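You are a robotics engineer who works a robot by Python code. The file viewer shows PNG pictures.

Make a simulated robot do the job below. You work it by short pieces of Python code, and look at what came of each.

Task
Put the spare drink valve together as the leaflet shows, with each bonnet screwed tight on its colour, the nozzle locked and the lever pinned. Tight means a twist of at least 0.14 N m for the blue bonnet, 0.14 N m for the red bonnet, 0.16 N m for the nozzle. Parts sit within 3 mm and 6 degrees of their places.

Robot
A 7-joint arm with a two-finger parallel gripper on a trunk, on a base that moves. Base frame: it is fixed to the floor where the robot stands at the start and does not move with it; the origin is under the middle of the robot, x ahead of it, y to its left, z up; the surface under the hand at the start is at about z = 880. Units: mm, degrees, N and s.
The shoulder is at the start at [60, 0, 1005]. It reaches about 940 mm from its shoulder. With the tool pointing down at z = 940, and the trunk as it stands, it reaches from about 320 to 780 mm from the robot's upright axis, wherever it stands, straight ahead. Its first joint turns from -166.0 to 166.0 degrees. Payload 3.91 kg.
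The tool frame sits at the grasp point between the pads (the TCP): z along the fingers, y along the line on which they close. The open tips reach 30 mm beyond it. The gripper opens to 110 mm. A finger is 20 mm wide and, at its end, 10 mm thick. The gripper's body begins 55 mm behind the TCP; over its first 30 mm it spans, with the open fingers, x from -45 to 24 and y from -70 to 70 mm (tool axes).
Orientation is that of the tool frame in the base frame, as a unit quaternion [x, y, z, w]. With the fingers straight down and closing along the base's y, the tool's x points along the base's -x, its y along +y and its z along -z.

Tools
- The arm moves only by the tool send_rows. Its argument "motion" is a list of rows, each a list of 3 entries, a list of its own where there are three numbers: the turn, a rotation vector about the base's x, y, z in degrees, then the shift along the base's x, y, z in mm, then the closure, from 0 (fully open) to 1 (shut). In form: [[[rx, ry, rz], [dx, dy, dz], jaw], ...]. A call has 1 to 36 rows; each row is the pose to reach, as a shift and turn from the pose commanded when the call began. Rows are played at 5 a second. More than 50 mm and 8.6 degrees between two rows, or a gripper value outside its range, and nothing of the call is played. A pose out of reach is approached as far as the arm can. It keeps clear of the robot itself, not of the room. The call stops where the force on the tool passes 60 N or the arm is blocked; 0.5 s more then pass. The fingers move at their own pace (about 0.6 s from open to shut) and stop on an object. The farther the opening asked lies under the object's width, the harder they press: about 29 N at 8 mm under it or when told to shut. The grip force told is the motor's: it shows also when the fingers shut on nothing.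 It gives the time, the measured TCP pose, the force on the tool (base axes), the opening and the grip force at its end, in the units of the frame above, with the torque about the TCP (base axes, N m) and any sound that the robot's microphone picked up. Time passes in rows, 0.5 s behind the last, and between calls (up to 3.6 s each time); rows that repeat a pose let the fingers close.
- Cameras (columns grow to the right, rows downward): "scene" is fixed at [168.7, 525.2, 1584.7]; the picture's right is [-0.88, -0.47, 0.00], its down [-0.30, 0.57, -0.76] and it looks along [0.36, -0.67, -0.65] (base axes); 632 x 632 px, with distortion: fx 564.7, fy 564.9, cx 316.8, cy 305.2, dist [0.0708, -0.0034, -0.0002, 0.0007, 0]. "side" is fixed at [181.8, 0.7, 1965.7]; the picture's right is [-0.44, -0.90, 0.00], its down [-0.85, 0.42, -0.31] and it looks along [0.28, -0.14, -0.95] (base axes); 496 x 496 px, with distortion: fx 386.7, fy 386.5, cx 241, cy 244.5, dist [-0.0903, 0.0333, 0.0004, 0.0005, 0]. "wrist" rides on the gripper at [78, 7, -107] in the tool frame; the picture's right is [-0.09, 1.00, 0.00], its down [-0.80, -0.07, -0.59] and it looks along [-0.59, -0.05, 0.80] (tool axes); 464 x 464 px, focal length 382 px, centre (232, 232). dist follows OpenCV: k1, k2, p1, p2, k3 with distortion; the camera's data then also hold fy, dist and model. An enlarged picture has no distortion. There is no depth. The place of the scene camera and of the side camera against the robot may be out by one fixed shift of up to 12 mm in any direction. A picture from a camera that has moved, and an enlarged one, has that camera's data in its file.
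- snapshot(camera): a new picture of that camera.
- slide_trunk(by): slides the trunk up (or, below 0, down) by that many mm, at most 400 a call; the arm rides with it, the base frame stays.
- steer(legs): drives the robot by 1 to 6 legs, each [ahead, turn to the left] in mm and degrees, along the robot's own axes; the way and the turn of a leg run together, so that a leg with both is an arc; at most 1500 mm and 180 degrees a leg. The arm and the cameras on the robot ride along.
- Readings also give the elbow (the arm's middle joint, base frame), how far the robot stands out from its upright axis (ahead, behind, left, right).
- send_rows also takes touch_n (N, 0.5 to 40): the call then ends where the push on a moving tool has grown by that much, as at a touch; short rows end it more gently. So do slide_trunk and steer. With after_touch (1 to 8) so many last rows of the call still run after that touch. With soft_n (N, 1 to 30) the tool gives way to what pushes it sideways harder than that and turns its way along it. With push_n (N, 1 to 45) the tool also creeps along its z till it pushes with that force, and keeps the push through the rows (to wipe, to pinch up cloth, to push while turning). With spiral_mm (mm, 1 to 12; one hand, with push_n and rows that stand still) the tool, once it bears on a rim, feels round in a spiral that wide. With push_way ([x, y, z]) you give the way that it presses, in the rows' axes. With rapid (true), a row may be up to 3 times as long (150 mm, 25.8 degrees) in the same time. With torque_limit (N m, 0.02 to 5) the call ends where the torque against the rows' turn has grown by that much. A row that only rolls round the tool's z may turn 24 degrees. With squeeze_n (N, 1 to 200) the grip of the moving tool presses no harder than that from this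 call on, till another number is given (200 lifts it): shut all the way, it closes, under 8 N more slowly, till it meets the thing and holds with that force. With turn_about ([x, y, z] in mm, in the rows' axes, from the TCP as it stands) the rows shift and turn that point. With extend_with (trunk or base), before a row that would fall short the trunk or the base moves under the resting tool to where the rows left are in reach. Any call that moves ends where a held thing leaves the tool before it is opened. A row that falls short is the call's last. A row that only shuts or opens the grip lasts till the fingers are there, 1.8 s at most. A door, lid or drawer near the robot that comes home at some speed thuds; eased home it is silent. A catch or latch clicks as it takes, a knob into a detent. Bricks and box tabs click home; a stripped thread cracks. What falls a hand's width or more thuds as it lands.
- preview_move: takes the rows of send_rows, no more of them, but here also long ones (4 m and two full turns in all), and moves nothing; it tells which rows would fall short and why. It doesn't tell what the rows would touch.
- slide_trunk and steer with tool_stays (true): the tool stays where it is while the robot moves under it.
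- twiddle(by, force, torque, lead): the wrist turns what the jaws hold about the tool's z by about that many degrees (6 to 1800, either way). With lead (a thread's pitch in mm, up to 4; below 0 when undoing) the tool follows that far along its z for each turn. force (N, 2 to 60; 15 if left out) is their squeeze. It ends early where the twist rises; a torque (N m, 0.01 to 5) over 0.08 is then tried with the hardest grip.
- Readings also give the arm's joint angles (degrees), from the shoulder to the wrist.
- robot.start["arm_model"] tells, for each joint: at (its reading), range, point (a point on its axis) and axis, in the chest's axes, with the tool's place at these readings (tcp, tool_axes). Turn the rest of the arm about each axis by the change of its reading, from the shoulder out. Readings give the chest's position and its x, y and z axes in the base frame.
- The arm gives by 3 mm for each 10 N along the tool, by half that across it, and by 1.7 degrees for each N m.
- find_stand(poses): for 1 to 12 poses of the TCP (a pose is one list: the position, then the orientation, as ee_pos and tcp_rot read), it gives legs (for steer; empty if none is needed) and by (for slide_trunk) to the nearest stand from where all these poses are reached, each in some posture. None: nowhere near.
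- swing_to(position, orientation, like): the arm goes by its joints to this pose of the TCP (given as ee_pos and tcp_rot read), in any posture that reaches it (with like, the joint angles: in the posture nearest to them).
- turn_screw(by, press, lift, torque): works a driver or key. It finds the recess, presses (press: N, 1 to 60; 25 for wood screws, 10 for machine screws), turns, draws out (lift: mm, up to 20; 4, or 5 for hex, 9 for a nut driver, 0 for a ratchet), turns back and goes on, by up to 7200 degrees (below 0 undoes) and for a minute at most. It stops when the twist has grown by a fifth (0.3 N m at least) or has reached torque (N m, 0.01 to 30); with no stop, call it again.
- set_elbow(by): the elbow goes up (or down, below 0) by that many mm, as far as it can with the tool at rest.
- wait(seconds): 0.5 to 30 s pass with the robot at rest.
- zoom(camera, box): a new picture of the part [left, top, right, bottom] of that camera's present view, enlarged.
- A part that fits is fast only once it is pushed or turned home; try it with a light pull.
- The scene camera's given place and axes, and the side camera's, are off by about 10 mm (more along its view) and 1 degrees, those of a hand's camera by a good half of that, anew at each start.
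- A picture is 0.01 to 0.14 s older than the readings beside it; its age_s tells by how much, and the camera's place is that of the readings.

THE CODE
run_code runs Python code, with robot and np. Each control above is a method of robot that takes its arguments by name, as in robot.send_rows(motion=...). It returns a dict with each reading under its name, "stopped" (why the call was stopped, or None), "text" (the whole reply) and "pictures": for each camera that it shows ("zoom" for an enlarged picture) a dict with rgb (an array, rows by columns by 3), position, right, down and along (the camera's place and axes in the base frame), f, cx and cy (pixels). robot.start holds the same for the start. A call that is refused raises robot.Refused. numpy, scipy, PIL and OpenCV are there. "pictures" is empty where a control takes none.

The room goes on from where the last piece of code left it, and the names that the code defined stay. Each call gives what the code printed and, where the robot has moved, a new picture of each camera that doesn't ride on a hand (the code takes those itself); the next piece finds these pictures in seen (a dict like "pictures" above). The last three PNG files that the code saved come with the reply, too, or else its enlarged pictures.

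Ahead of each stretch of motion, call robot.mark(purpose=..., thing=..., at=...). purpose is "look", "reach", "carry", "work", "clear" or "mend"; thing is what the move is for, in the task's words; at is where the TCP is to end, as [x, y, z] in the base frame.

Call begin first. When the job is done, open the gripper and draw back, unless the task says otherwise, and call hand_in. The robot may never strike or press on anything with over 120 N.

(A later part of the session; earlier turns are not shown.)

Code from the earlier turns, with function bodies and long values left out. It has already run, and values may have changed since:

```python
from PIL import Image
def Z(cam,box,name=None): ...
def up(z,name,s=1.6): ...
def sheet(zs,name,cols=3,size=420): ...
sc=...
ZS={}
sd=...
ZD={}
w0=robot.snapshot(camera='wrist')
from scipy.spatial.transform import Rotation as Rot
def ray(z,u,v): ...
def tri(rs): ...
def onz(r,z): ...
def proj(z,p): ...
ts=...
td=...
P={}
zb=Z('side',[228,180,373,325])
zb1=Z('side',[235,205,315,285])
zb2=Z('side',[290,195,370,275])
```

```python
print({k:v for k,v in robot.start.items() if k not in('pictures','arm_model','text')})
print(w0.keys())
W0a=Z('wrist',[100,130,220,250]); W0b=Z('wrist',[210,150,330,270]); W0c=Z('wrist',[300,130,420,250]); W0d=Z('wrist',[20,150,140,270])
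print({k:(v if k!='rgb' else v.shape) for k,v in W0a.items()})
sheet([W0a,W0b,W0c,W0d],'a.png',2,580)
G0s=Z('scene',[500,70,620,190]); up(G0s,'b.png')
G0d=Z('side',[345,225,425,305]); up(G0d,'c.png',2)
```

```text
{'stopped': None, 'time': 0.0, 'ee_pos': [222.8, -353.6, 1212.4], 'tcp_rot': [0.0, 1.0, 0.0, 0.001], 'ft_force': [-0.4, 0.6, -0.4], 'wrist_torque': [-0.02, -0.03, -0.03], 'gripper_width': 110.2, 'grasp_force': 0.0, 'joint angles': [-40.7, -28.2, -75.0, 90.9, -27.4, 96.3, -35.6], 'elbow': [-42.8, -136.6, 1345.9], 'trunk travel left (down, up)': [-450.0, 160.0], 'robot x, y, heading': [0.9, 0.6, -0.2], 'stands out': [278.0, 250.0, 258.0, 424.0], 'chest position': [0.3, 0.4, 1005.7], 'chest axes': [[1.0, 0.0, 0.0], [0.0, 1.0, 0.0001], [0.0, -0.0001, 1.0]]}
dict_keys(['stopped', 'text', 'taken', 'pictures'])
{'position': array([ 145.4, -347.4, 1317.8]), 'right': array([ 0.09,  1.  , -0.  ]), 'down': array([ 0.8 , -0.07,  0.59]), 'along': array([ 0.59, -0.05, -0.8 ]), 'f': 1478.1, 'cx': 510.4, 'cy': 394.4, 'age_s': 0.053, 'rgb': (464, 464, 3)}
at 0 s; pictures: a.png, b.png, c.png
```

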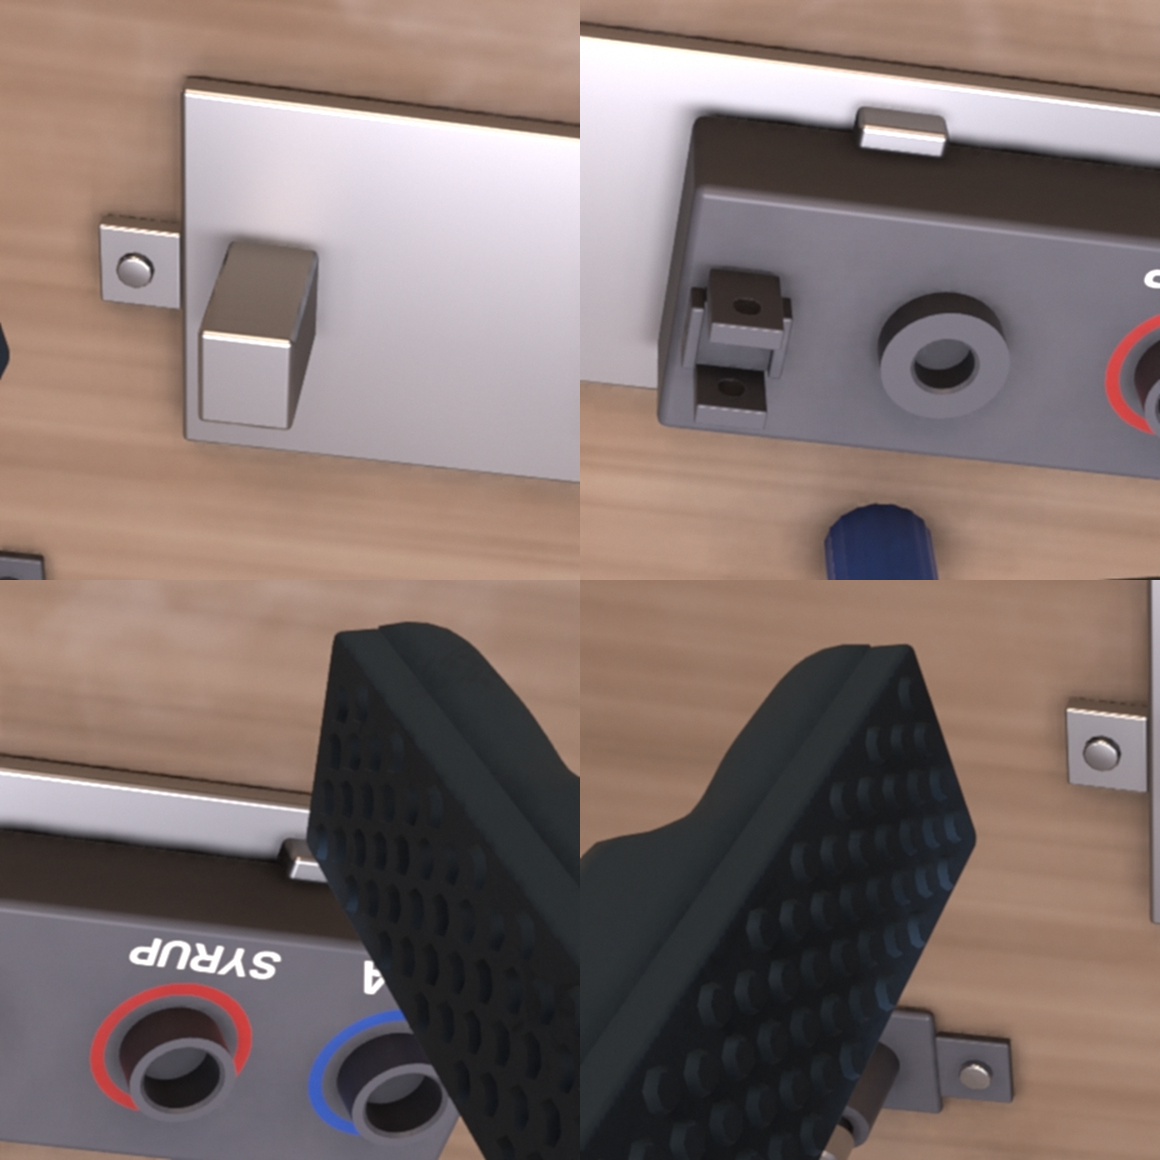

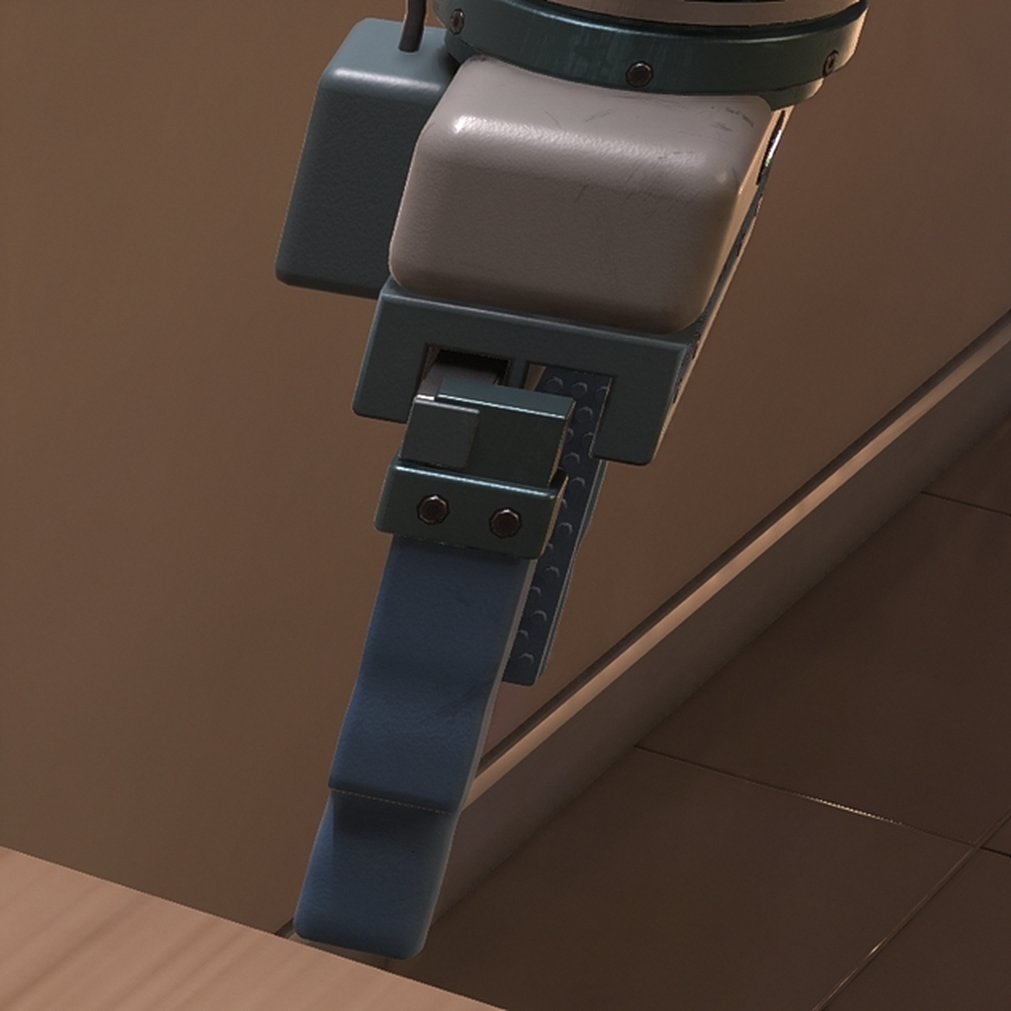

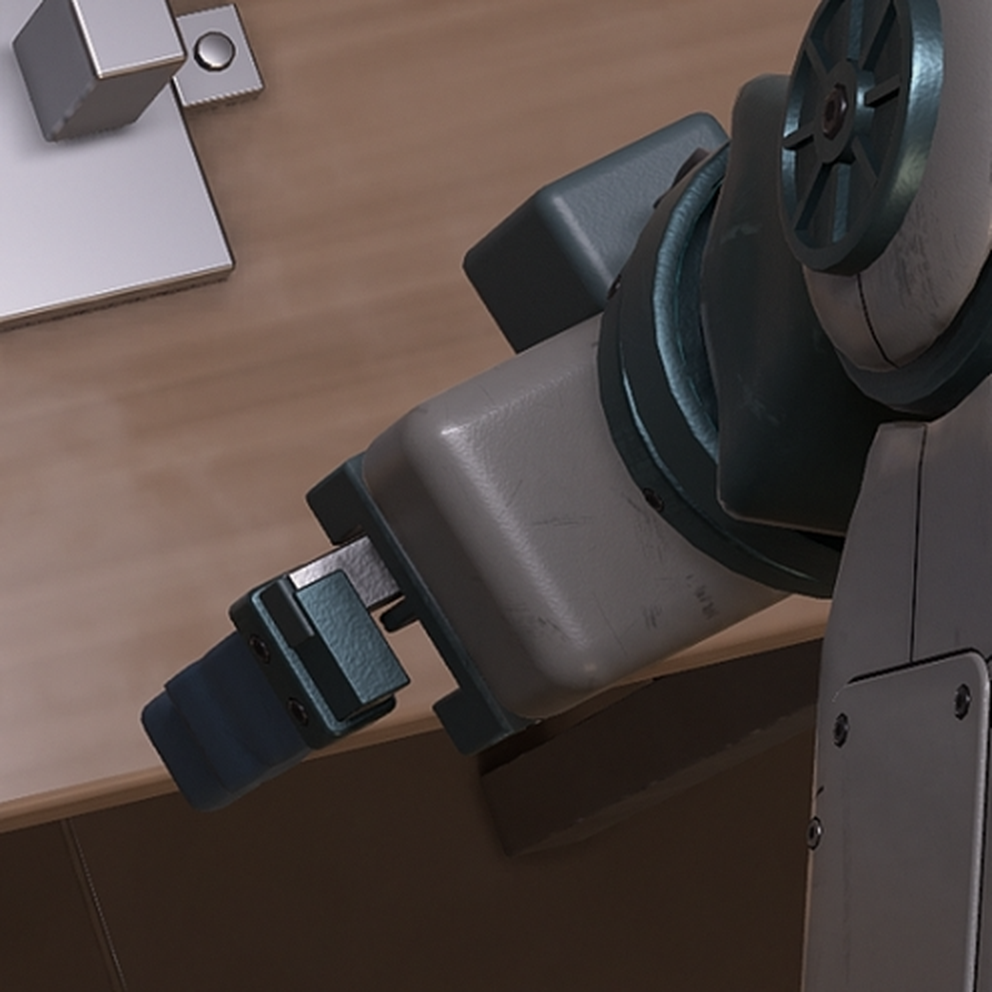

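```python
from scipy.optimize import least_squares
from scipy import ndimage as ndi
import cv2
S1=Z('scene',[305,265,405,365]); S2=Z('scene',[370,190,470,290])
for z in list(ZS.values())+[S1,S2,G0s]: z['cam']='scene'
for z in list(ZD.values())+[zb,zb1,zb2,G0d]: z['cam']='side'
for z in [W0a,W0b,W0c,W0d]: z['cam']='wrist'; z['pose']=0
def Rc(z): 
    M=np.stack([z['right'],z['down'],z['along']],1); U,_,V=np.linalg.svd(M); return U@V
R0=Rot.from_quat(robot.start['tcp_rot']).as_matrix()
print(R0.T@Rc(W0a), R0.T@(W0a['position']-robot.start['ee_pos']))
with np.printoptions(precision=4): print(R0.T@Rc(W0a))
# finger corners as rays in tool frame, intersect with y=+-55
Rm=R0.T@Rc(W0a); tm=np.array([78,7,-107.])
fing=[(W0c,335,52,[10,55,30]),(W0c,307,260,[-10,55,30]),(W0d,332,65,[10,-55,30]),(W0d,397,258,[-10,-55,30])]
for z,u,v,p in fing:
    d=Rm@np.array([(u/1.25-z['cx'])/z['f'],(v/1.25-z['cy'])/z['f'],1]); print(tm+d*(30-tm[2])/d[2], tm+d*(p[1]-tm[1])/d[1])
```

```text
[[-0.09 -0.8  -0.59]
 [ 1.   -0.07 -0.05]
 [ 0.   -0.59  0.81]] [  77.19    6.2  -105.55]
[[-0.0877 -0.8029 -0.5896]
 [ 0.9961 -0.0699 -0.053 ]
 [ 0.0013 -0.592   0.806 ]]
[15.92 53.47 30.  ] [13.87 55.   34.51]
[-2.63 53.42 30.  ] [-5.38 55.   34.68]
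[ 15.98 -55.2   30.  ] [ 16.18 -55.    29.56]
[ -2.55 -55.25  30.  ] [ -2.22 -55.    29.45]
at 0 s; pictures: 043_zoom.png, 044_zoom.png
```

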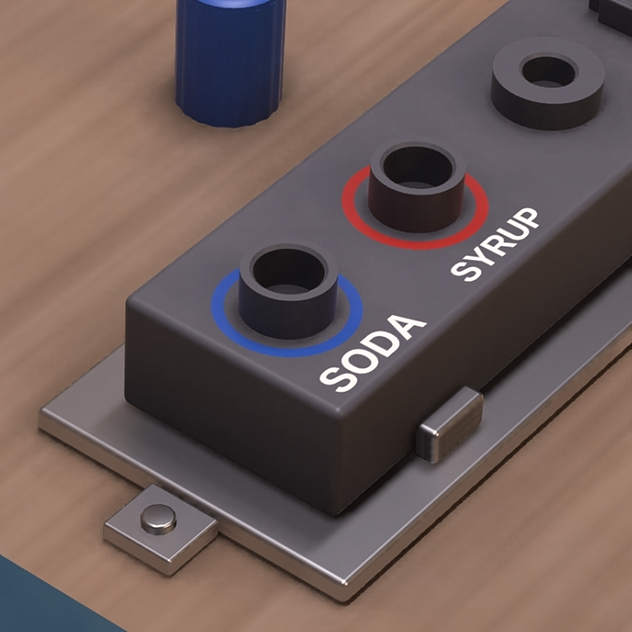

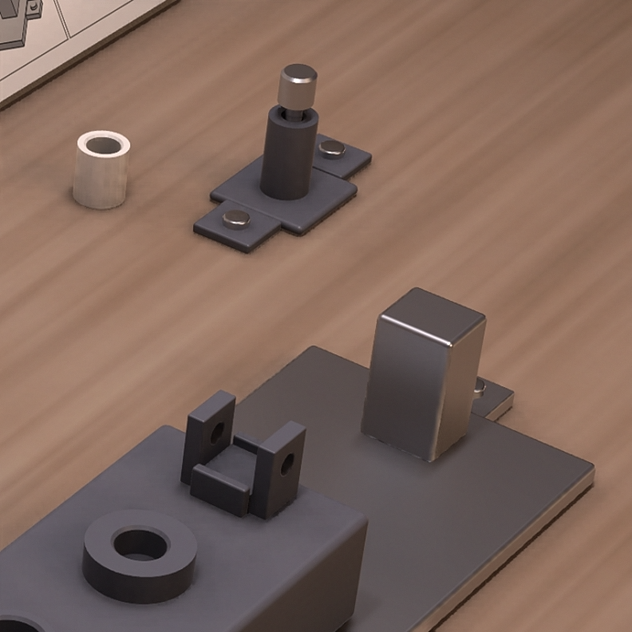

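```python
def ZZ(cam,u,v,h,pose=None):
    z=Z(cam,[u-h,v-h,u+h,v+h]); z['cam']=cam; z['pose']=pose; return z
MS=[ZZ('scene',u,v,25) for u,v in [(162,402),(263,328),(381,401),(284,499)]]
MD=[ZZ('side',u,v,20) for u,v in [(141,236),(216,220),(236,304),(156,322)]]
sheet(MS+MD,'a.png',4,320)
FR=ZZ('wrist',390,200,72,0); FL=ZZ('wrist',72,222,72,0)
up(FR,'b.png',2); up(FL,'c.png',2)
```

```text
at 0 s; pictures: a.png, b.png, c.png
```

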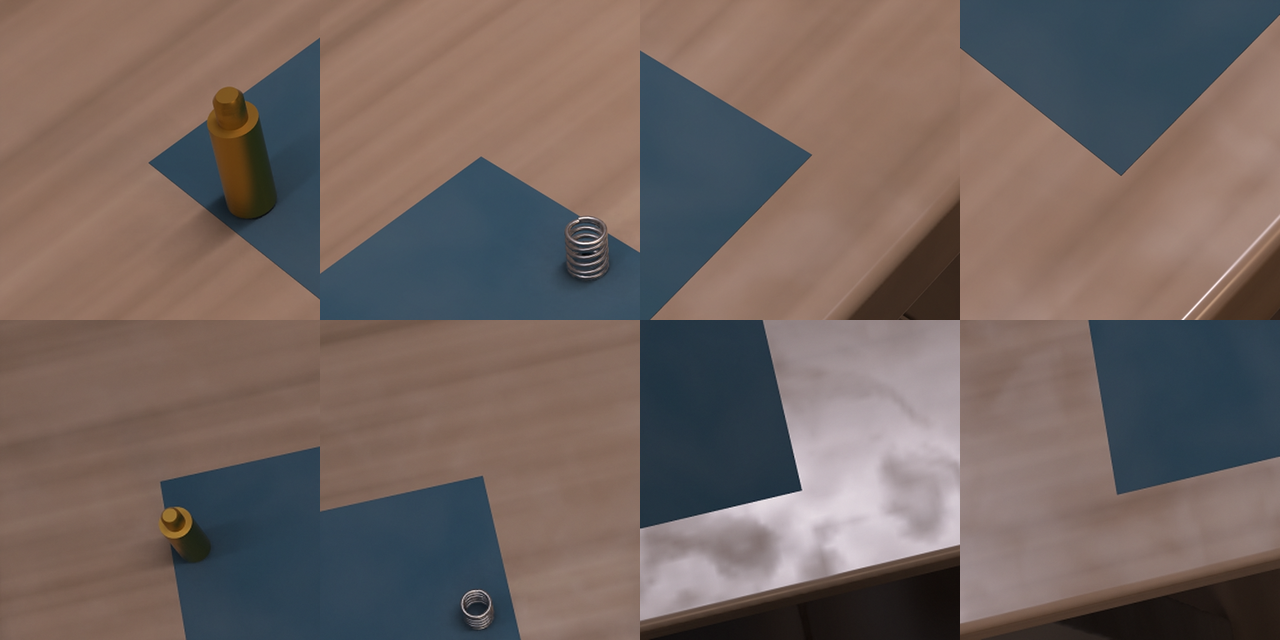

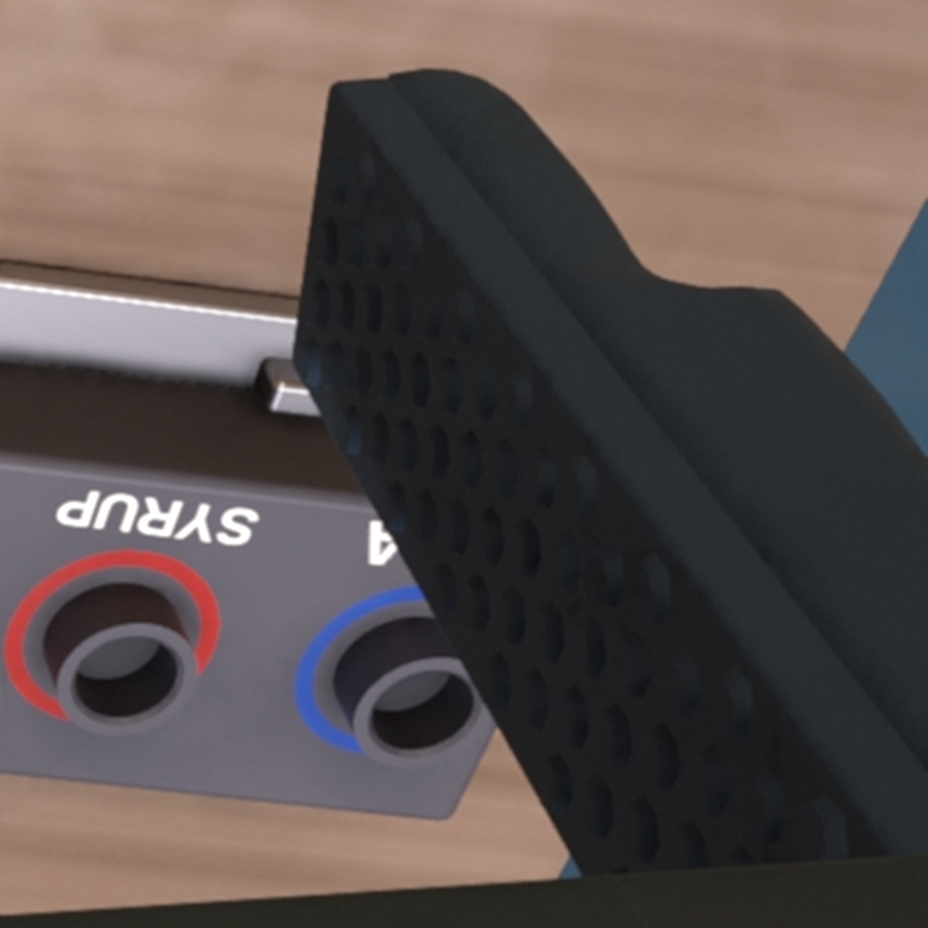

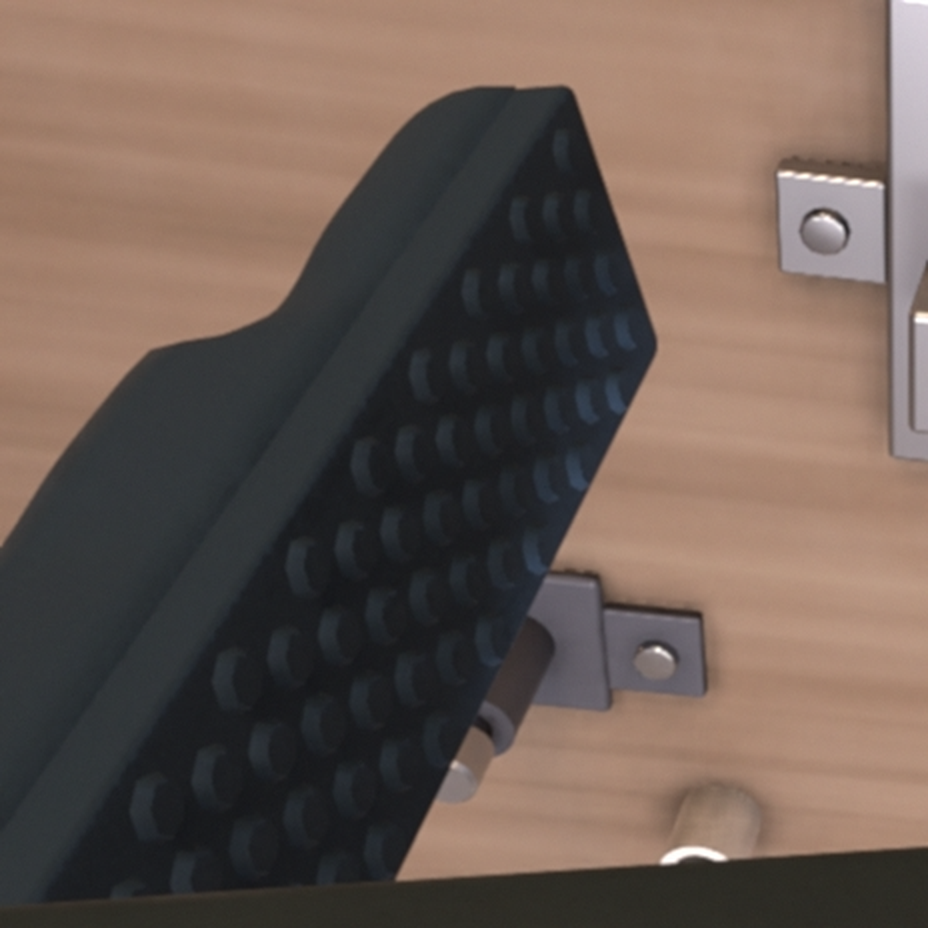

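```python
OBS=[]
def ob(n,z,u,v,s=1.0,sig=1.0): OBS.append((n,z,u/s,v/s,sig))
for k in ts:
    sg=2.5 if k in('blue','red','plA','plB','sprA','sprB') else 1.2
    ob(k,ZS[k],*ts[k],420/632,sg); ob(k,ZD[k],*td[k],420/496,sg)
for n,u,v in [('pB',462.5,435),('pR',668.5,268),('pN',878.5,112),('scL',253,827),('plNL',553,932)]: ob(n,S1,u,v,1.6,1.0 if n[0]=='p' and len(n)==2 else 2)
for n,u,v in [('poFL',608,505),('poNL',722,553),('poNR',777,506),('poFR',666,459),('plNR',951,744),('plFR',500,552),('h1',378,347),('h2',531,235),('cN',461,741),('cF',348,692)]: ob(n,S2,u,v,1.6,1.5)
for n,u,v in [('pB',259.5,521.5),('pR',519,463.5),('pN',800.5,405),('scL',23,640),('plNL',133,850)]: ob(n,zb1,u,v,2,0.8)
for n,u,v in [('poFL',745,338),('poNL',779,440),('poNR',867,420),('poFR',835,319),('plNR',917,632),('plFR',777,226),('scR',899,412),('cN',370,531),('cF',339,430)]: ob(n,zb2,u,v,2,1.0)
ob('h1',ZD['pin'],108.5,241,420/496,1.5); ob('h2',ZD['pin'],309.5,198,420/496,1.5)
for n,u,v in [('scR',135,272),('plNR',185,91),('plFR',185,439),('poNR',202,333),('poNL',292,340),('poFL',290,429),('poFR',200,421)]: ob(n,W0a,u,v,1.25,1.5)
for n,u,v in [('pN',365,365),('cN',167,306),('cF',151,387)]: ob(n,W0b,u,v,1.25,1)
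ob('pR',FR,127,677,2); ob('pB',FR,422,711,2,1.5); ob('h1',FL,655,663,2,1.5)
for i,(u,v) in enumerate([(148.5,162.5),(161,157),(172,155),(161.5,175.5)]): ob('m%d'%i,MS[i],u,v,320/632,1.5)
for i,(u,v) in enumerate([(160.5,161.5),(163,156),(162,170),(157,174.5)]): ob('m%d'%i,MD[i],u,v,320/496,1.5)
Rm=R0.T@Rc(W0a)
# make Rm consistent with the given nominal (tool exactly down at start)
Rt0=np.diag([-1.,1,-1]); Rm=Rt0.T@Rc(W0a); tm=np.array([78,7,-107.])
FOB=[(FR,331,84,1,1,None),(FR,292,361,-1,1,None),(FL,572,86,1,-1,None),(FL,659,346,-1,-1,None),(FR,581,877,-1,1,'e'),(FL,398,880,-1,-1,'e')]
EQZ=[('m0','m1'),('m0','m2'),('m0','m3'),('pB','pR'),('blue','red'),('slvA','slvB'),('plA','plB'),('sprA','sprB'),('plNL','plNR'),('plNR','plFR'),('scL','scR'),('h1','h2'),('cN','cF')]
PRI=[('m0',2,880.3,4.0)]
CAL={'scene':np.zeros(6),'side':np.zeros(6),'wrist':np.zeros(6)}; PN={}
PT={}
def campose(z,cal=None,pn=None):
    cal=cal or CAL; pn=PN if pn is None else pn
    c=cal[z['cam']]
    if 'R' not in z: z['R']=Rc(z)
    R=z['R']
    if z['cam']!='wrist':
        return z['position']+c[:3], Rot.from_rotvec(np.radians(c[3:])).as_matrix()@R
    Rt=R@Rm.T
    o=z['position']+Rt@c[:3]; R2=Rt@Rot.from_rotvec(np.radians(c[3:])).as_matrix()@Rm
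    if z.get('pose') in pn:
        e=pn[z['pose']]; o=o+e[:3]; R2=Rot.from_rotvec(np.radians(e[3:])).as_matrix()@R2
    return o,R2
def cproj(z,p,oR=None):
    o,R=oR or campose(z); q=(np.asarray(p,float)-o)@R
    return np.stack([z['cx']+z['f']*q[...,0]/q[...,2],z['cy']+z['f']*q[...,1]/q[...,2]],-1)
def cray(z,u,v):
    o,R=campose(z); d=R@np.array([(u-z['cx'])/z['f'],(v-z['cy'])/z['f'],1]); return o,d/np.linalg.norm(d)
FP=np.array([9.5,55,30.])
SIGP=[0.5,0.05]
def BA(verbose=True):
    global FP
    names=sorted({o[0] for o in OBS}); poses=sorted({o[1]['pose'] for o in OBS if o[1]['cam']=='wrist'})
    for n in names:
        if n not in PT:
            rs=[cray(o[1],o[2],o[3]) for o in OBS if o[0]==n]
            PT[n]=tri(rs)[0] if len(rs)>1 else onz(rs[0],900)
    x0=np.concatenate([CAL['scene'],CAL['side'],CAL['wrist'],FP]+[PN.get(p,np.zeros(6)) for p in poses]+[PT[n] for n in names])
    def unpack(x):
        cal={'scene':x[:6],'side':x[6:12],'wrist':x[12:18]}; fp=x[18:21]
        pn={p:x[21+6*i:27+6*i] for i,p in enumerate(poses)}; k=21+6*len(poses)
        return cal,fp,pn,{n:x[k+3*i:k+3*i+3] for i,n in enumerate(names)}
    def res(x):
        cal,fp,pn,pt=unpack(x); r=[]; cache={}
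        for n,z,u,v,sg in OBS:
            key=(z['cam'],z.get('pose') if z['cam']=='wrist' else None)
            if key not in cache: cache[key]=campose(z,cal,pn)
            r+=list((cproj(z,pt[n],cache[key])-[u,v])/sg)
        c=cal['wrist']; oR=(tm+c[:3],Rot.from_rotvec(np.radians(c[3:])).as_matrix()@Rm)
        for z,u,v,sx,sy,e in FOB:
            a=cproj(z,[sx*fp[0],sy*fp[1],fp[2]],oR); q=np.array([u,v])/2
            if e is None: r+=list((a-q)/1.0)
            else:
                b=cproj(z,[sx*fp[0],sy*fp[1],-20],oR); d=(b-a)/np.linalg.norm(b-a); r.append((d[0]*(q-a)[1]-d[1]*(q-a)[0])/1.5)
        r+=list((fp-[9.5,55.1,30])/[1,0.4,0.6])
        for k in('scene','side'): r+=list(cal[k][:3]/14)+list(cal[k][3:]/1.0)
        r+=list(c[:3]/6)+list(c[3:]/0.6)
        for p in poses: r+=list(pn[p][:3]/SIGP[0])+list(pn[p][3:]/SIGP[1])
        for a,b in EQZ: r.append((pt[a][2]-pt[b][2])/0.3)
        for n,i,val,sg in PRI: r.append((pt[n][i]-val)/sg)
        return np.array(r)
    s=least_squares(res,x0,loss='soft_l1',f_scale=2.0)
    cal,FP,pn,pt=unpack(s.x); CAL.update(cal); PN.update(pn); PT.update(pt)
    cov=np.linalg.pinv(s.jac.T@s.jac); sd_=unpack(np.sqrt(np.diag(cov)))
    r=s.fun
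    if verbose:
        print('rms',np.sqrt(np.mean(r[:2*len(OBS)]**2)))
        for k in cal: print(k,cal[k],'+-',sd_[0][k])
        print('FP',FP, r[2*len(OBS):2*len(OBS)+10])
        for p in poses[-6:]: print('pose',p,pn[p])
        for i,o in enumerate(OBS):
            if np.hypot(*r[2*i:2*i+2])>2.5: print('big',o[0],o[1]['cam'],o[1].get('pose'),r[2*i:2*i+2])
    return sd_[3]
sd_=BA()
for n in sorted(PT): print(n,PT[n],sd_[n])
```

```text
rms 0.254438486491727
scene [ -1.33 -10.13 -14.41  -0.62  -0.2   -0.52] +- [2.78 7.14 4.07 0.1  0.11 0.14]
side [ 7.24 -5.22 -4.2   0.39  0.31 -0.02] +- [3.76 4.45 6.23 0.2  0.19 0.14]
wrist [-3.95 -0.42 -1.77 -0.39 -0.45 -0.27] +- [0.67 0.49 1.18 0.14 0.19 0.11]
FP [ 9.53 55.22 29.92] [-0.15 -0.1  -0.13  0.31 -0.15  0.15  0.36 -0.15  0.31 -0.19]
pose 0 [-0.01  0.02  0.07  0.    0.    0.  ]
blue [ 543.09 -316.14  924.18] [3.45 1.47 3.35]
cF [ 430.03 -357.27  941.18] [2.62 1.11 3.17]
cN [ 405.48 -351.65  941.22] [2.43 1.08 3.17]
dif [896.82  68.68 905.3 ] [6.37 3.95 3.53]
h1 [ 496.5  -567.64  883.55] [3.2  2.4  3.69]
h2 [ 482.07 -630.15  883.56] [3.11 2.85 3.69]
m0 [658.13 104.16 877.22] [4.46 4.04 3.61]
m1 [ 607.21 -120.92  877.2 ] [3.97 2.37 3.62]
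m2 [347.72 -62.4  877.16] [2.16 2.65 3.61]
m3 [398.58 162.8  877.25] [2.63 4.4  3.62]
noz [550.63  30.22 923.33] [3.57 3.37 3.3 ]
pB [ 460.65 -178.71  938.12] [2.83 1.82 3.17]
pN [ 432.63 -302.13  934.84] [2.62 1.18 3.21]
pR [ 447.38 -237.41  938.16] [2.72 1.47 3.17]
pin [ 489.02 -598.03  929.35] [3.12 2.56 3.32]
plA [627.77 101.53 915.32] [4.22 3.99 3.42]
plB [ 726.64 -329.48  915.32] [4.92 1.74 3.42]
plFR [ 443.12 -499.86  884.75] [2.78 1.88 3.63]
plNL [ 416.68 -125.81  884.78] [2.58 2.19 3.63]
plNR [ 337.72 -475.53  884.76] [2.03 1.64 3.63]
poFL [ 410.77 -456.48  931.81] [2.51 1.53 3.32]
poFR [ 405.83 -478.23  931.93] [2.49 1.66 3.33]
poNL [ 385.2  -450.92  931.22] [2.33 1.48 3.33]
poNR [ 380.64 -472.03  931.62] [2.31 1.6  3.34]
red [ 863.79 -157.48  924.19] [6.08 2.43 3.36]
scL [ 473.02 -124.79  885.33] [2.97 2.23 3.68]
scR [ 387.74 -500.77  885.34] [2.39 1.85 3.69]
slvA [457.77  90.44 899.23] [2.95 3.82 3.47]
slvB [ 549.23 -567.44  899.24] [3.55 2.38 3.48]
sprA [557.19 -96.1  891.15] [3.61 2.54 3.58]
sprB [436.37 244.68 891.14] [2.95 5.08 3.59]
at 0 s; pictures: none, as the robot has not moved
```

```python
from PIL import ImageDraw
def circ(c,r,ang,ax=None):
    c=np.asarray(c,float)
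    if ax is None: e1,e2=np.array([1.,0,0]),np.array([0,1.,0])
    else: e1,e2=ax
    return c+r*(np.cos(ang)[:,None]*e1+np.sin(ang)[:,None]*e2)
def edgepts(z,uv,nr,win):
    if 'sm' not in z: z['sm']=ndi.gaussian_filter(np.sqrt(z['rgb'].astype(float))*16,(1,1,0))
    t=np.arange(-win,win+.01,0.25)
    g=uv[:,None,:]+t[None,:,None]*nr[:,None,:]
    pr=np.stack([ndi.map_coordinates(z['sm'][...,c],[g[...,1]-.5,g[...,0]-.5],order=1,mode='nearest') for c in range(3)],-1)
    gr=np.linalg.norm(ndi.gaussian_filter1d(pr,2,axis=1,order=1),axis=-1)*4
    i=np.argmax(gr*np.exp(-0.5*(t/(win*1.0))**2),1)
    H,W=z['rgb'].shape[:2]
    ok=(uv[:,0]>2)&(uv[:,0]<W-2)&(uv[:,1]>2)&(uv[:,1]<H-2)
    return uv+t[i][:,None]*nr, gr[np.arange(len(i)),i]*ok
def fitc(zs,c,r,free='xyr',arc=None,wins=(6,3,2),ax=None,mask=None):
    # arc: half angle (deg) around direction to the camera; negative: around the far side
    if isinstance(zs,dict): zs=[zs]
    p=np.array([*c,r],float); idx=['xyzr'.index(k) for k in free]
    for win in wins:
        D=[]
        for z in zs:
            o,_=campose(z); a0=np.arctan2(o[1]-p[1],o[0]-p[0])
            if arc is None: ang=np.linspace(0,2*np.pi,90,endpoint=False)
            elif isinstance(arc,(list,tuple)): ang=a0+np.radians(np.concatenate([np.linspace(a,b,30) for a,b in arc]))
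            else: ang=a0+(np.pi if arc<0 else 0)+np.radians(np.linspace(-abs(arc),abs(arc),60))
            uv=cproj(z,circ(p[:3],p[3],ang,ax)); tg=cproj(z,circ(p[:3],p[3],ang+.01,ax))-uv
            nr=np.stack([tg[:,1],-tg[:,0]],1); nr/=np.linalg.norm(nr,axis=1)[:,None]
            e,w=edgepts(z,uv,nr,win); w=np.minimum(w/(np.median(w[w>0])+1e-6),1)
            D.append((z,ang,e,nr,w,campose(z)))
        def res(x):
            q=p.copy(); q[idx]=x
            return np.concatenate([w*np.sum((cproj(z,circ(q[:3],q[3],ang,ax),oR)-e)*nr,1) for z,ang,e,nr,w,oR in D])
        s=least_squares(res,p[idx],loss='cauchy',f_scale=0.5); p[idx]=s.x
    return p,np.median(np.abs(s.fun))
def over(z,cs=(),pts=(),s=1,lines=()):
    im=Image.fromarray(z['rgb']); im=im.resize((int(im.width*s),int(im.height*s)),Image.LANCZOS); d=ImageDraw.Draw(im)
    for c in cs:
        for u,v in cproj(z,circ(c[:3],c[3],np.linspace(0,2*np.pi,48,endpoint=False),c[4] if len(c)>4 else None))*s: d.ellipse([u-1.3,v-1.3,u+.3,v+.3],fill=(0,255,0))
    for p in pts:
        u,v=cproj(z,p)*s; d.line([u-5,v,u+5,v],fill=(255,255,0)); d.line([u,v-5,u,v+5],fill=(255,255,0))
    for a,b in lines:
        d.line(list(cproj(z,a)*s)+list(cproj(z,b)*s),fill=(0,255,255))
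    return {'rgb':np.array(im)}
T=PT['m0'][2]
C={}
def f(k,zs,dz,r,free,arc=None,base=None,wins=(6,3,2)):
    c=PT[k].copy(); c[2]=(c[2] if base is None else base)+dz
    p,e=fitc(zs,c,r,free,arc,wins); C.setdefault(k,[]).append(p); print(k,'h=%.2f d=%.2f'%(p[2]-T,2*p[3]),p[:2]-PT[k][:2],'e=%.2f'%e); return p
B=lambda k:[ZS[k],ZD[k]]
p=f('slvA',B('slvA'),0,9.8,'xyzr'); f('slvA',B('slvA'),0,7.5,'r',wins=(2,2)); f('slvA',B('slvA'),-1,6.5,'zr',wins=(2,2)); f('slvA',B('slvA'),0,p[3],'z',70,T)
p=f('plA',B('plA'),-8,6.2,'xyzr'); f('plA',B('plA'),-8,3.7,'r',70);f('plA',B('plA'),0,2.5,'r'); f('plA',B('plA'),0,p[3],'z',70,T)
p=f('sprB',B('sprB'),-.6,6.4,'r',-80); f('sprB',B('sprB'),0,5,'r',70,wins=(3,2))
p=f('blue',B('blue'),0,15.8,'xyzr',-100); f('blue',B('blue'),0,16,'r',80,T)
p=f('dif',B('dif'),0,5,'xyzr'); f('dif',B('dif'),-10,14,'xyzr'); f('dif',B('dif'),-10,8,'r',80); f('dif',B('dif'),-19,14,'z',70); f('dif',[ZS['dif']],0,7.5,'r',70,T)
p=f('noz',B('noz'),0,12,'xyzr'); f('noz',B('noz'),0,9,'r'); f('noz',B('noz'),-24,21,'zr',80); f('noz',B('noz'),0,21,'r',80,T)
p=f('pin',B('pin'),0,5.5,'xyzr'); f('pin',B('pin'),-14,7,'zr',80); f('pin',B('pin'),-19,9,'zr',100)
for k in('pB','pR'): f(k,[S1,zb1],0,13.5,'xyzr'); f(k,[S1,zb1],0,11,'r',wins=(2,2)); f(k,[S1,zb1],-1,10,'zr',wins=(2,2)); f(k,[S1,zb1],-14,13.5,'z',70); f(k,[S1,zb1],-14,10.2,'z',-35);f(k,[S1,zb1],-14,21,'zr',100)
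k='pN'; f(k,[S1,zb1],0,17.3,'xyzr'); f(k,[S1,zb1],0,9.3,'r',wins=(2,2)); f(k,[S1,zb1],-1,8.2,'zr',wins=(2,2)); f(k,[S1,zb1],-10,17.3,'z',70); f(k,[S1,zb1],-10,8.2,'z',-35)
sheet([over(ZS[k],C[k]) for k in ['slvA','plA','sprB','blue']],'a.png',2,632)
sheet([over(ZS[k],C[k]) for k in ['dif','noz','pin']]+[over(S1,C['pB']+C['pR']+C['pN'])],'b.png',2,632)
```

```text
slvA h=22.10 d=19.14 [0.06 0.09] e=0.17
slvA h=22.01 d=14.42 [0. 0.] e=0.22
slvA h=21.17 d=12.75 [0. 0.] e=0.22
slvA h=0.61 d=19.14 [0. 0.] e=0.22
plA h=30.10 d=12.12 [0.   0.48] e=0.05
plA h=30.10 d=7.32 [0. 0.] e=0.58
plA h=38.10 d=5.67 [0. 0.] e=0.43
plA h=0.22 d=12.12 [0. 0.] e=0.52
sprB h=13.32 d=11.66 [0. 0.] e=0.82
sprB h=13.92 d=10.01 [0. 0.] e=0.25
blue h=46.59 d=33.99 [-0.01 -0.09] e=0.09
blue h=0.00 d=34.13 [0. 0.] e=0.29
dif h=28.24 d=10.06 [-0.22  0.06] e=0.01
dif h=19.18 d=26.16 [-0.2   0.06] e=0.06
dif h=18.08 d=16.11 [0. 0.] e=0.59
dif h=10.56 d=28.00 [0. 0.] e=0.51
dif h=0.00 d=13.78 [0. 0.] e=0.23
noz h=46.05 d=24.14 [ 0.08 -0.1 ] e=0.21
noz h=46.11 d=17.79 [0. 0.] e=0.26
noz h=23.67 d=41.87 [0. 0.] e=0.23
noz h=0.00 d=41.99 [0. 0.] e=0.49
pin h=52.14 d=10.93 [ 0.   -0.48] e=0.03
pin h=37.31 d=11.52 [0. 0.] e=0.31
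pin h=34.21 d=17.74 [0. 0.] e=0.27
pB h=62.18 d=24.42 [-1.26  1.51] e=0.33
pB h=60.90 d=21.49 [0. 0.] e=0.41
pB h=60.66 d=19.79 [0. 0.] e=0.17
pB h=47.72 d=27.00 [0. 0.] e=0.20
pB h=47.49 d=20.40 [0. 0.] e=0.44
pB h=48.09 d=42.24 [0. 0.] e=0.03
pR h=62.10 d=24.38 [-1.05  1.59] e=0.36
pR h=60.94 d=21.41 [0. 0.] e=0.48
pR h=60.71 d=19.77 [0. 0.] e=0.15
pR h=47.78 d=27.00 [0. 0.] e=0.21
pR h=45.68 d=20.40 [0. 0.] e=0.36
pR h=48.11 d=42.24 [0. 0.] e=0.01
pN h=58.01 d=33.08 [0.03 0.3 ] e=0.02
pN h=57.62 d=17.63 [0. 0.] e=0.30
pN h=56.80 d=15.76 [0. 0.] e=0.26
pN h=48.58 d=34.60 [0. 0.] e=0.48
pN h=47.50 d=16.40 [0. 0.] e=0.46
at 0 s; pictures: a.png, b.png
```

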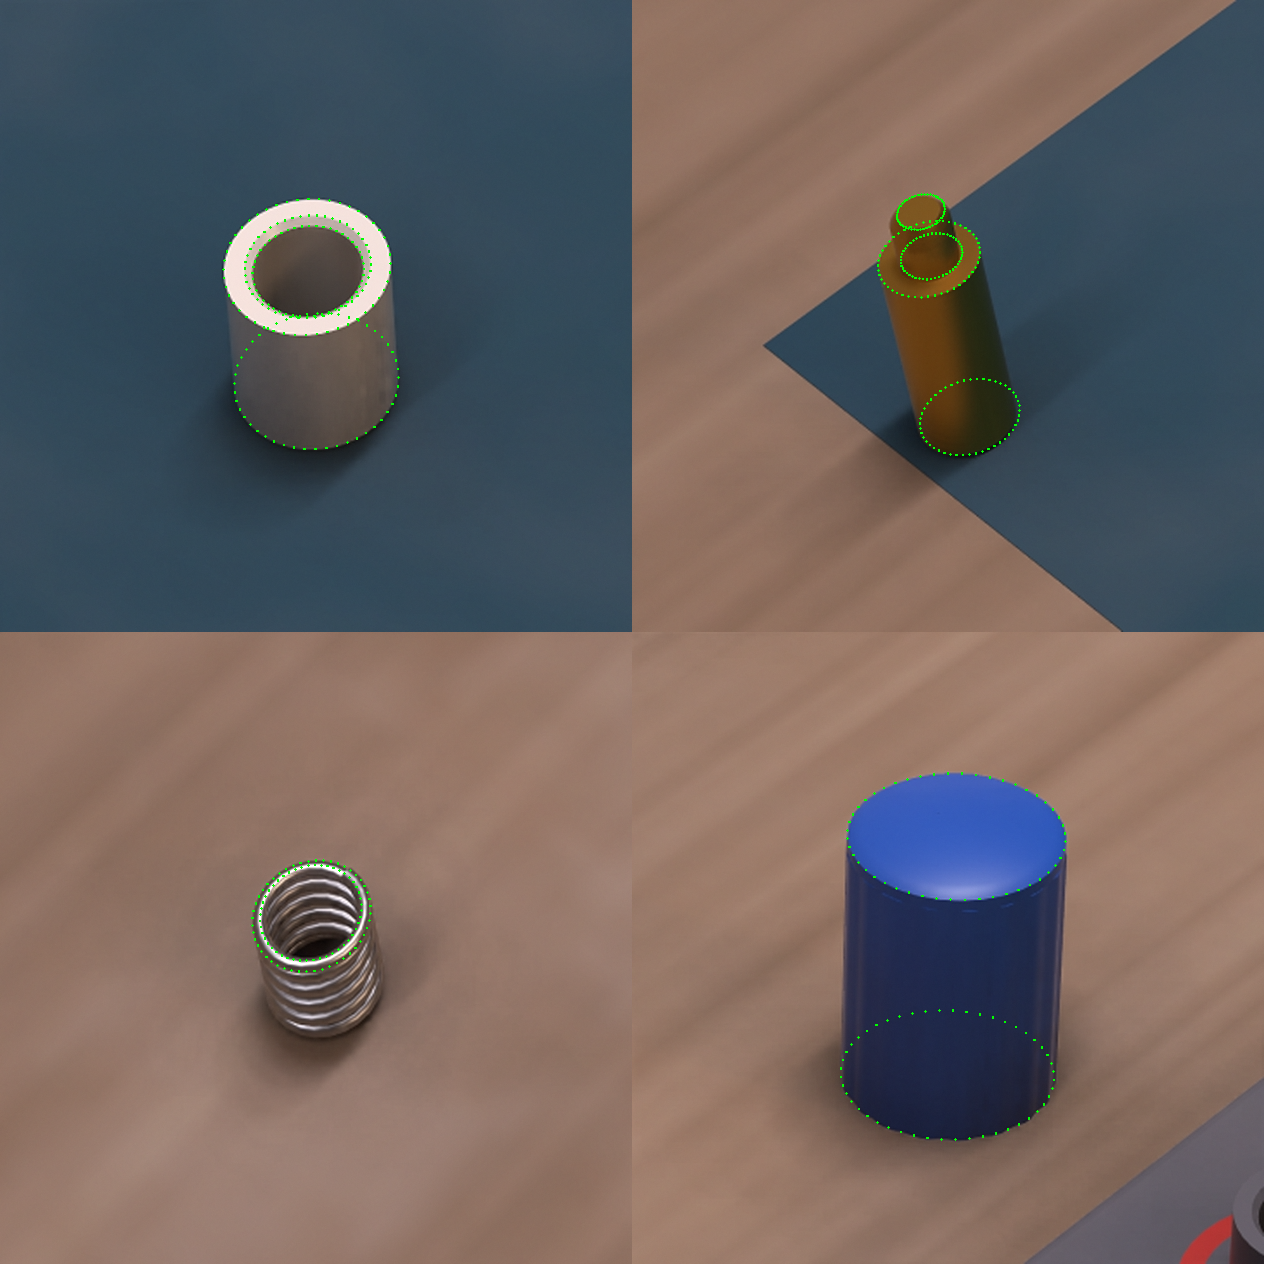

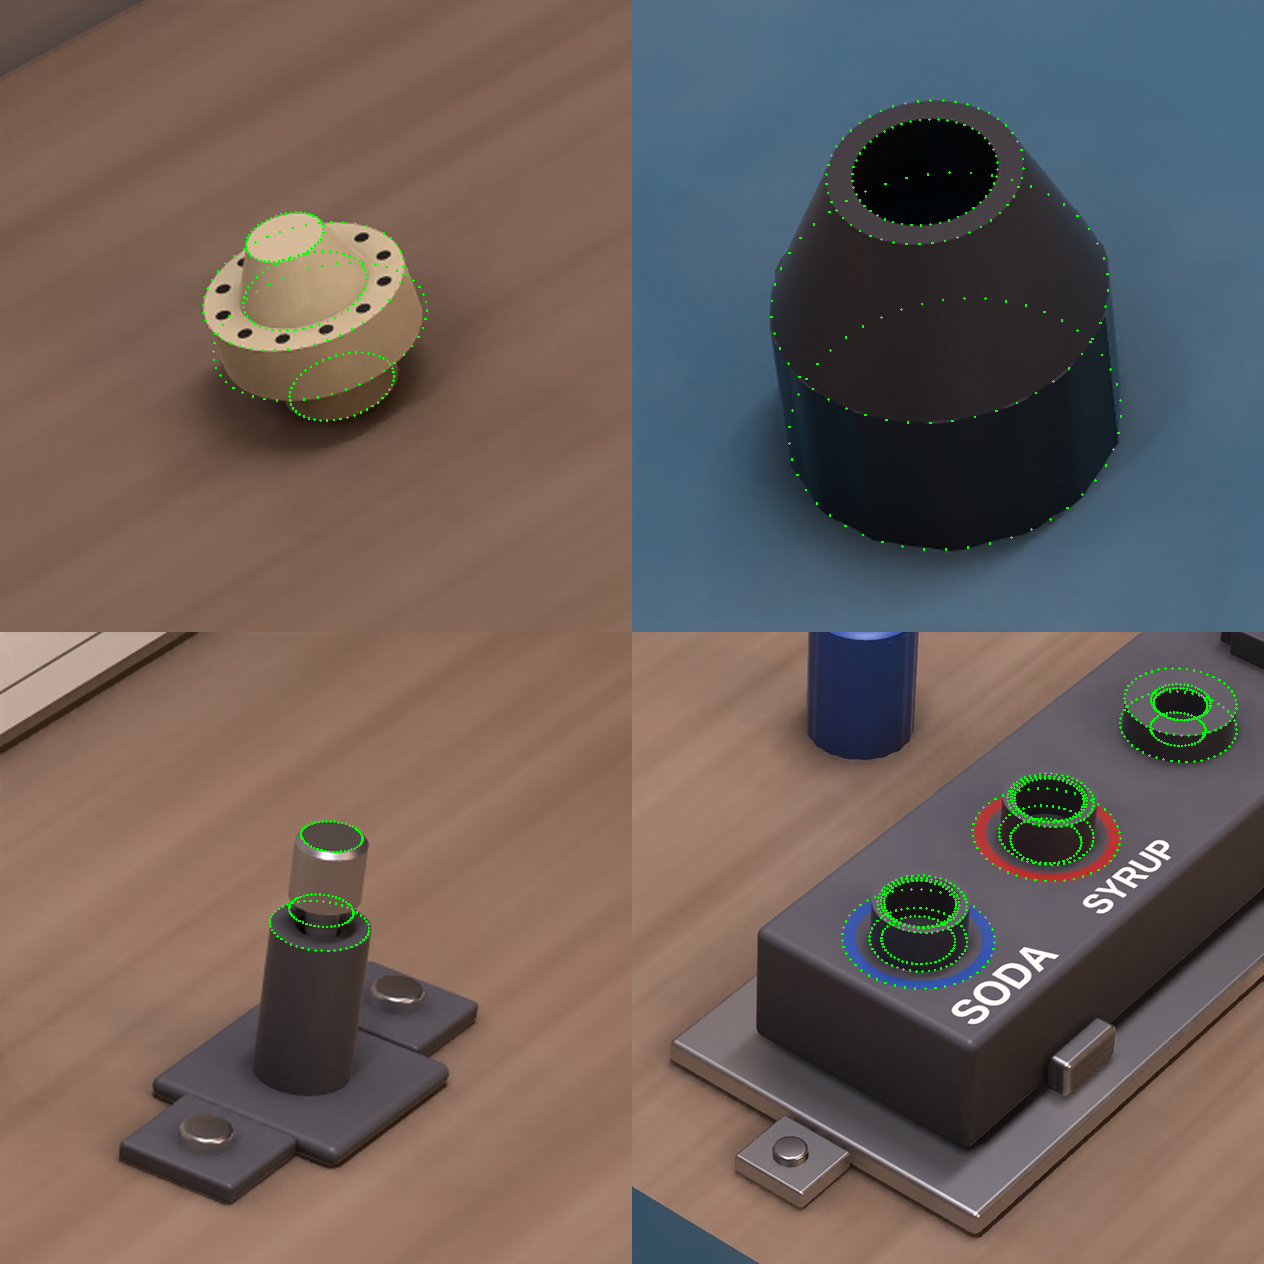

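```python
c=CAL['wrist']; oT=tm+c[:3]; RT=Rot.from_rotvec(np.radians(c[3:])).as_matrix()@Rm
for u,v in [(490,87),(420,125),(285,305),(150,352),(0,545)]:
    d=RT@np.array([(u/2-FL['cx'])/FL['f'],(v/2-FL['cy'])/FL['f'],1]); print(oT+d*(9-oT[0])/d[0])
LS=Z('scene',[108,420,218,530]); LS['cam']='scene'
LD=ZZ('side',118,277,30); up(LD,'a.png',2)
FD=Z('side',[60,150,406,496]); FD['cam']='side'; up(FD,'b.png',2)
FS=Z('scene',[262,262,632,632]); FS['cam']='scene'; up(FS,'c.png',1.6)
```

```text
[  9.   -61.21  31.9 ]
[  9.   -64.08  27.29]
[  9.   -64.27   6.38]
[  9.   -70.09   2.44]
[  9.   -69.91 -14.59]
at 0 s; pictures: a.png, b.png, c.png
```

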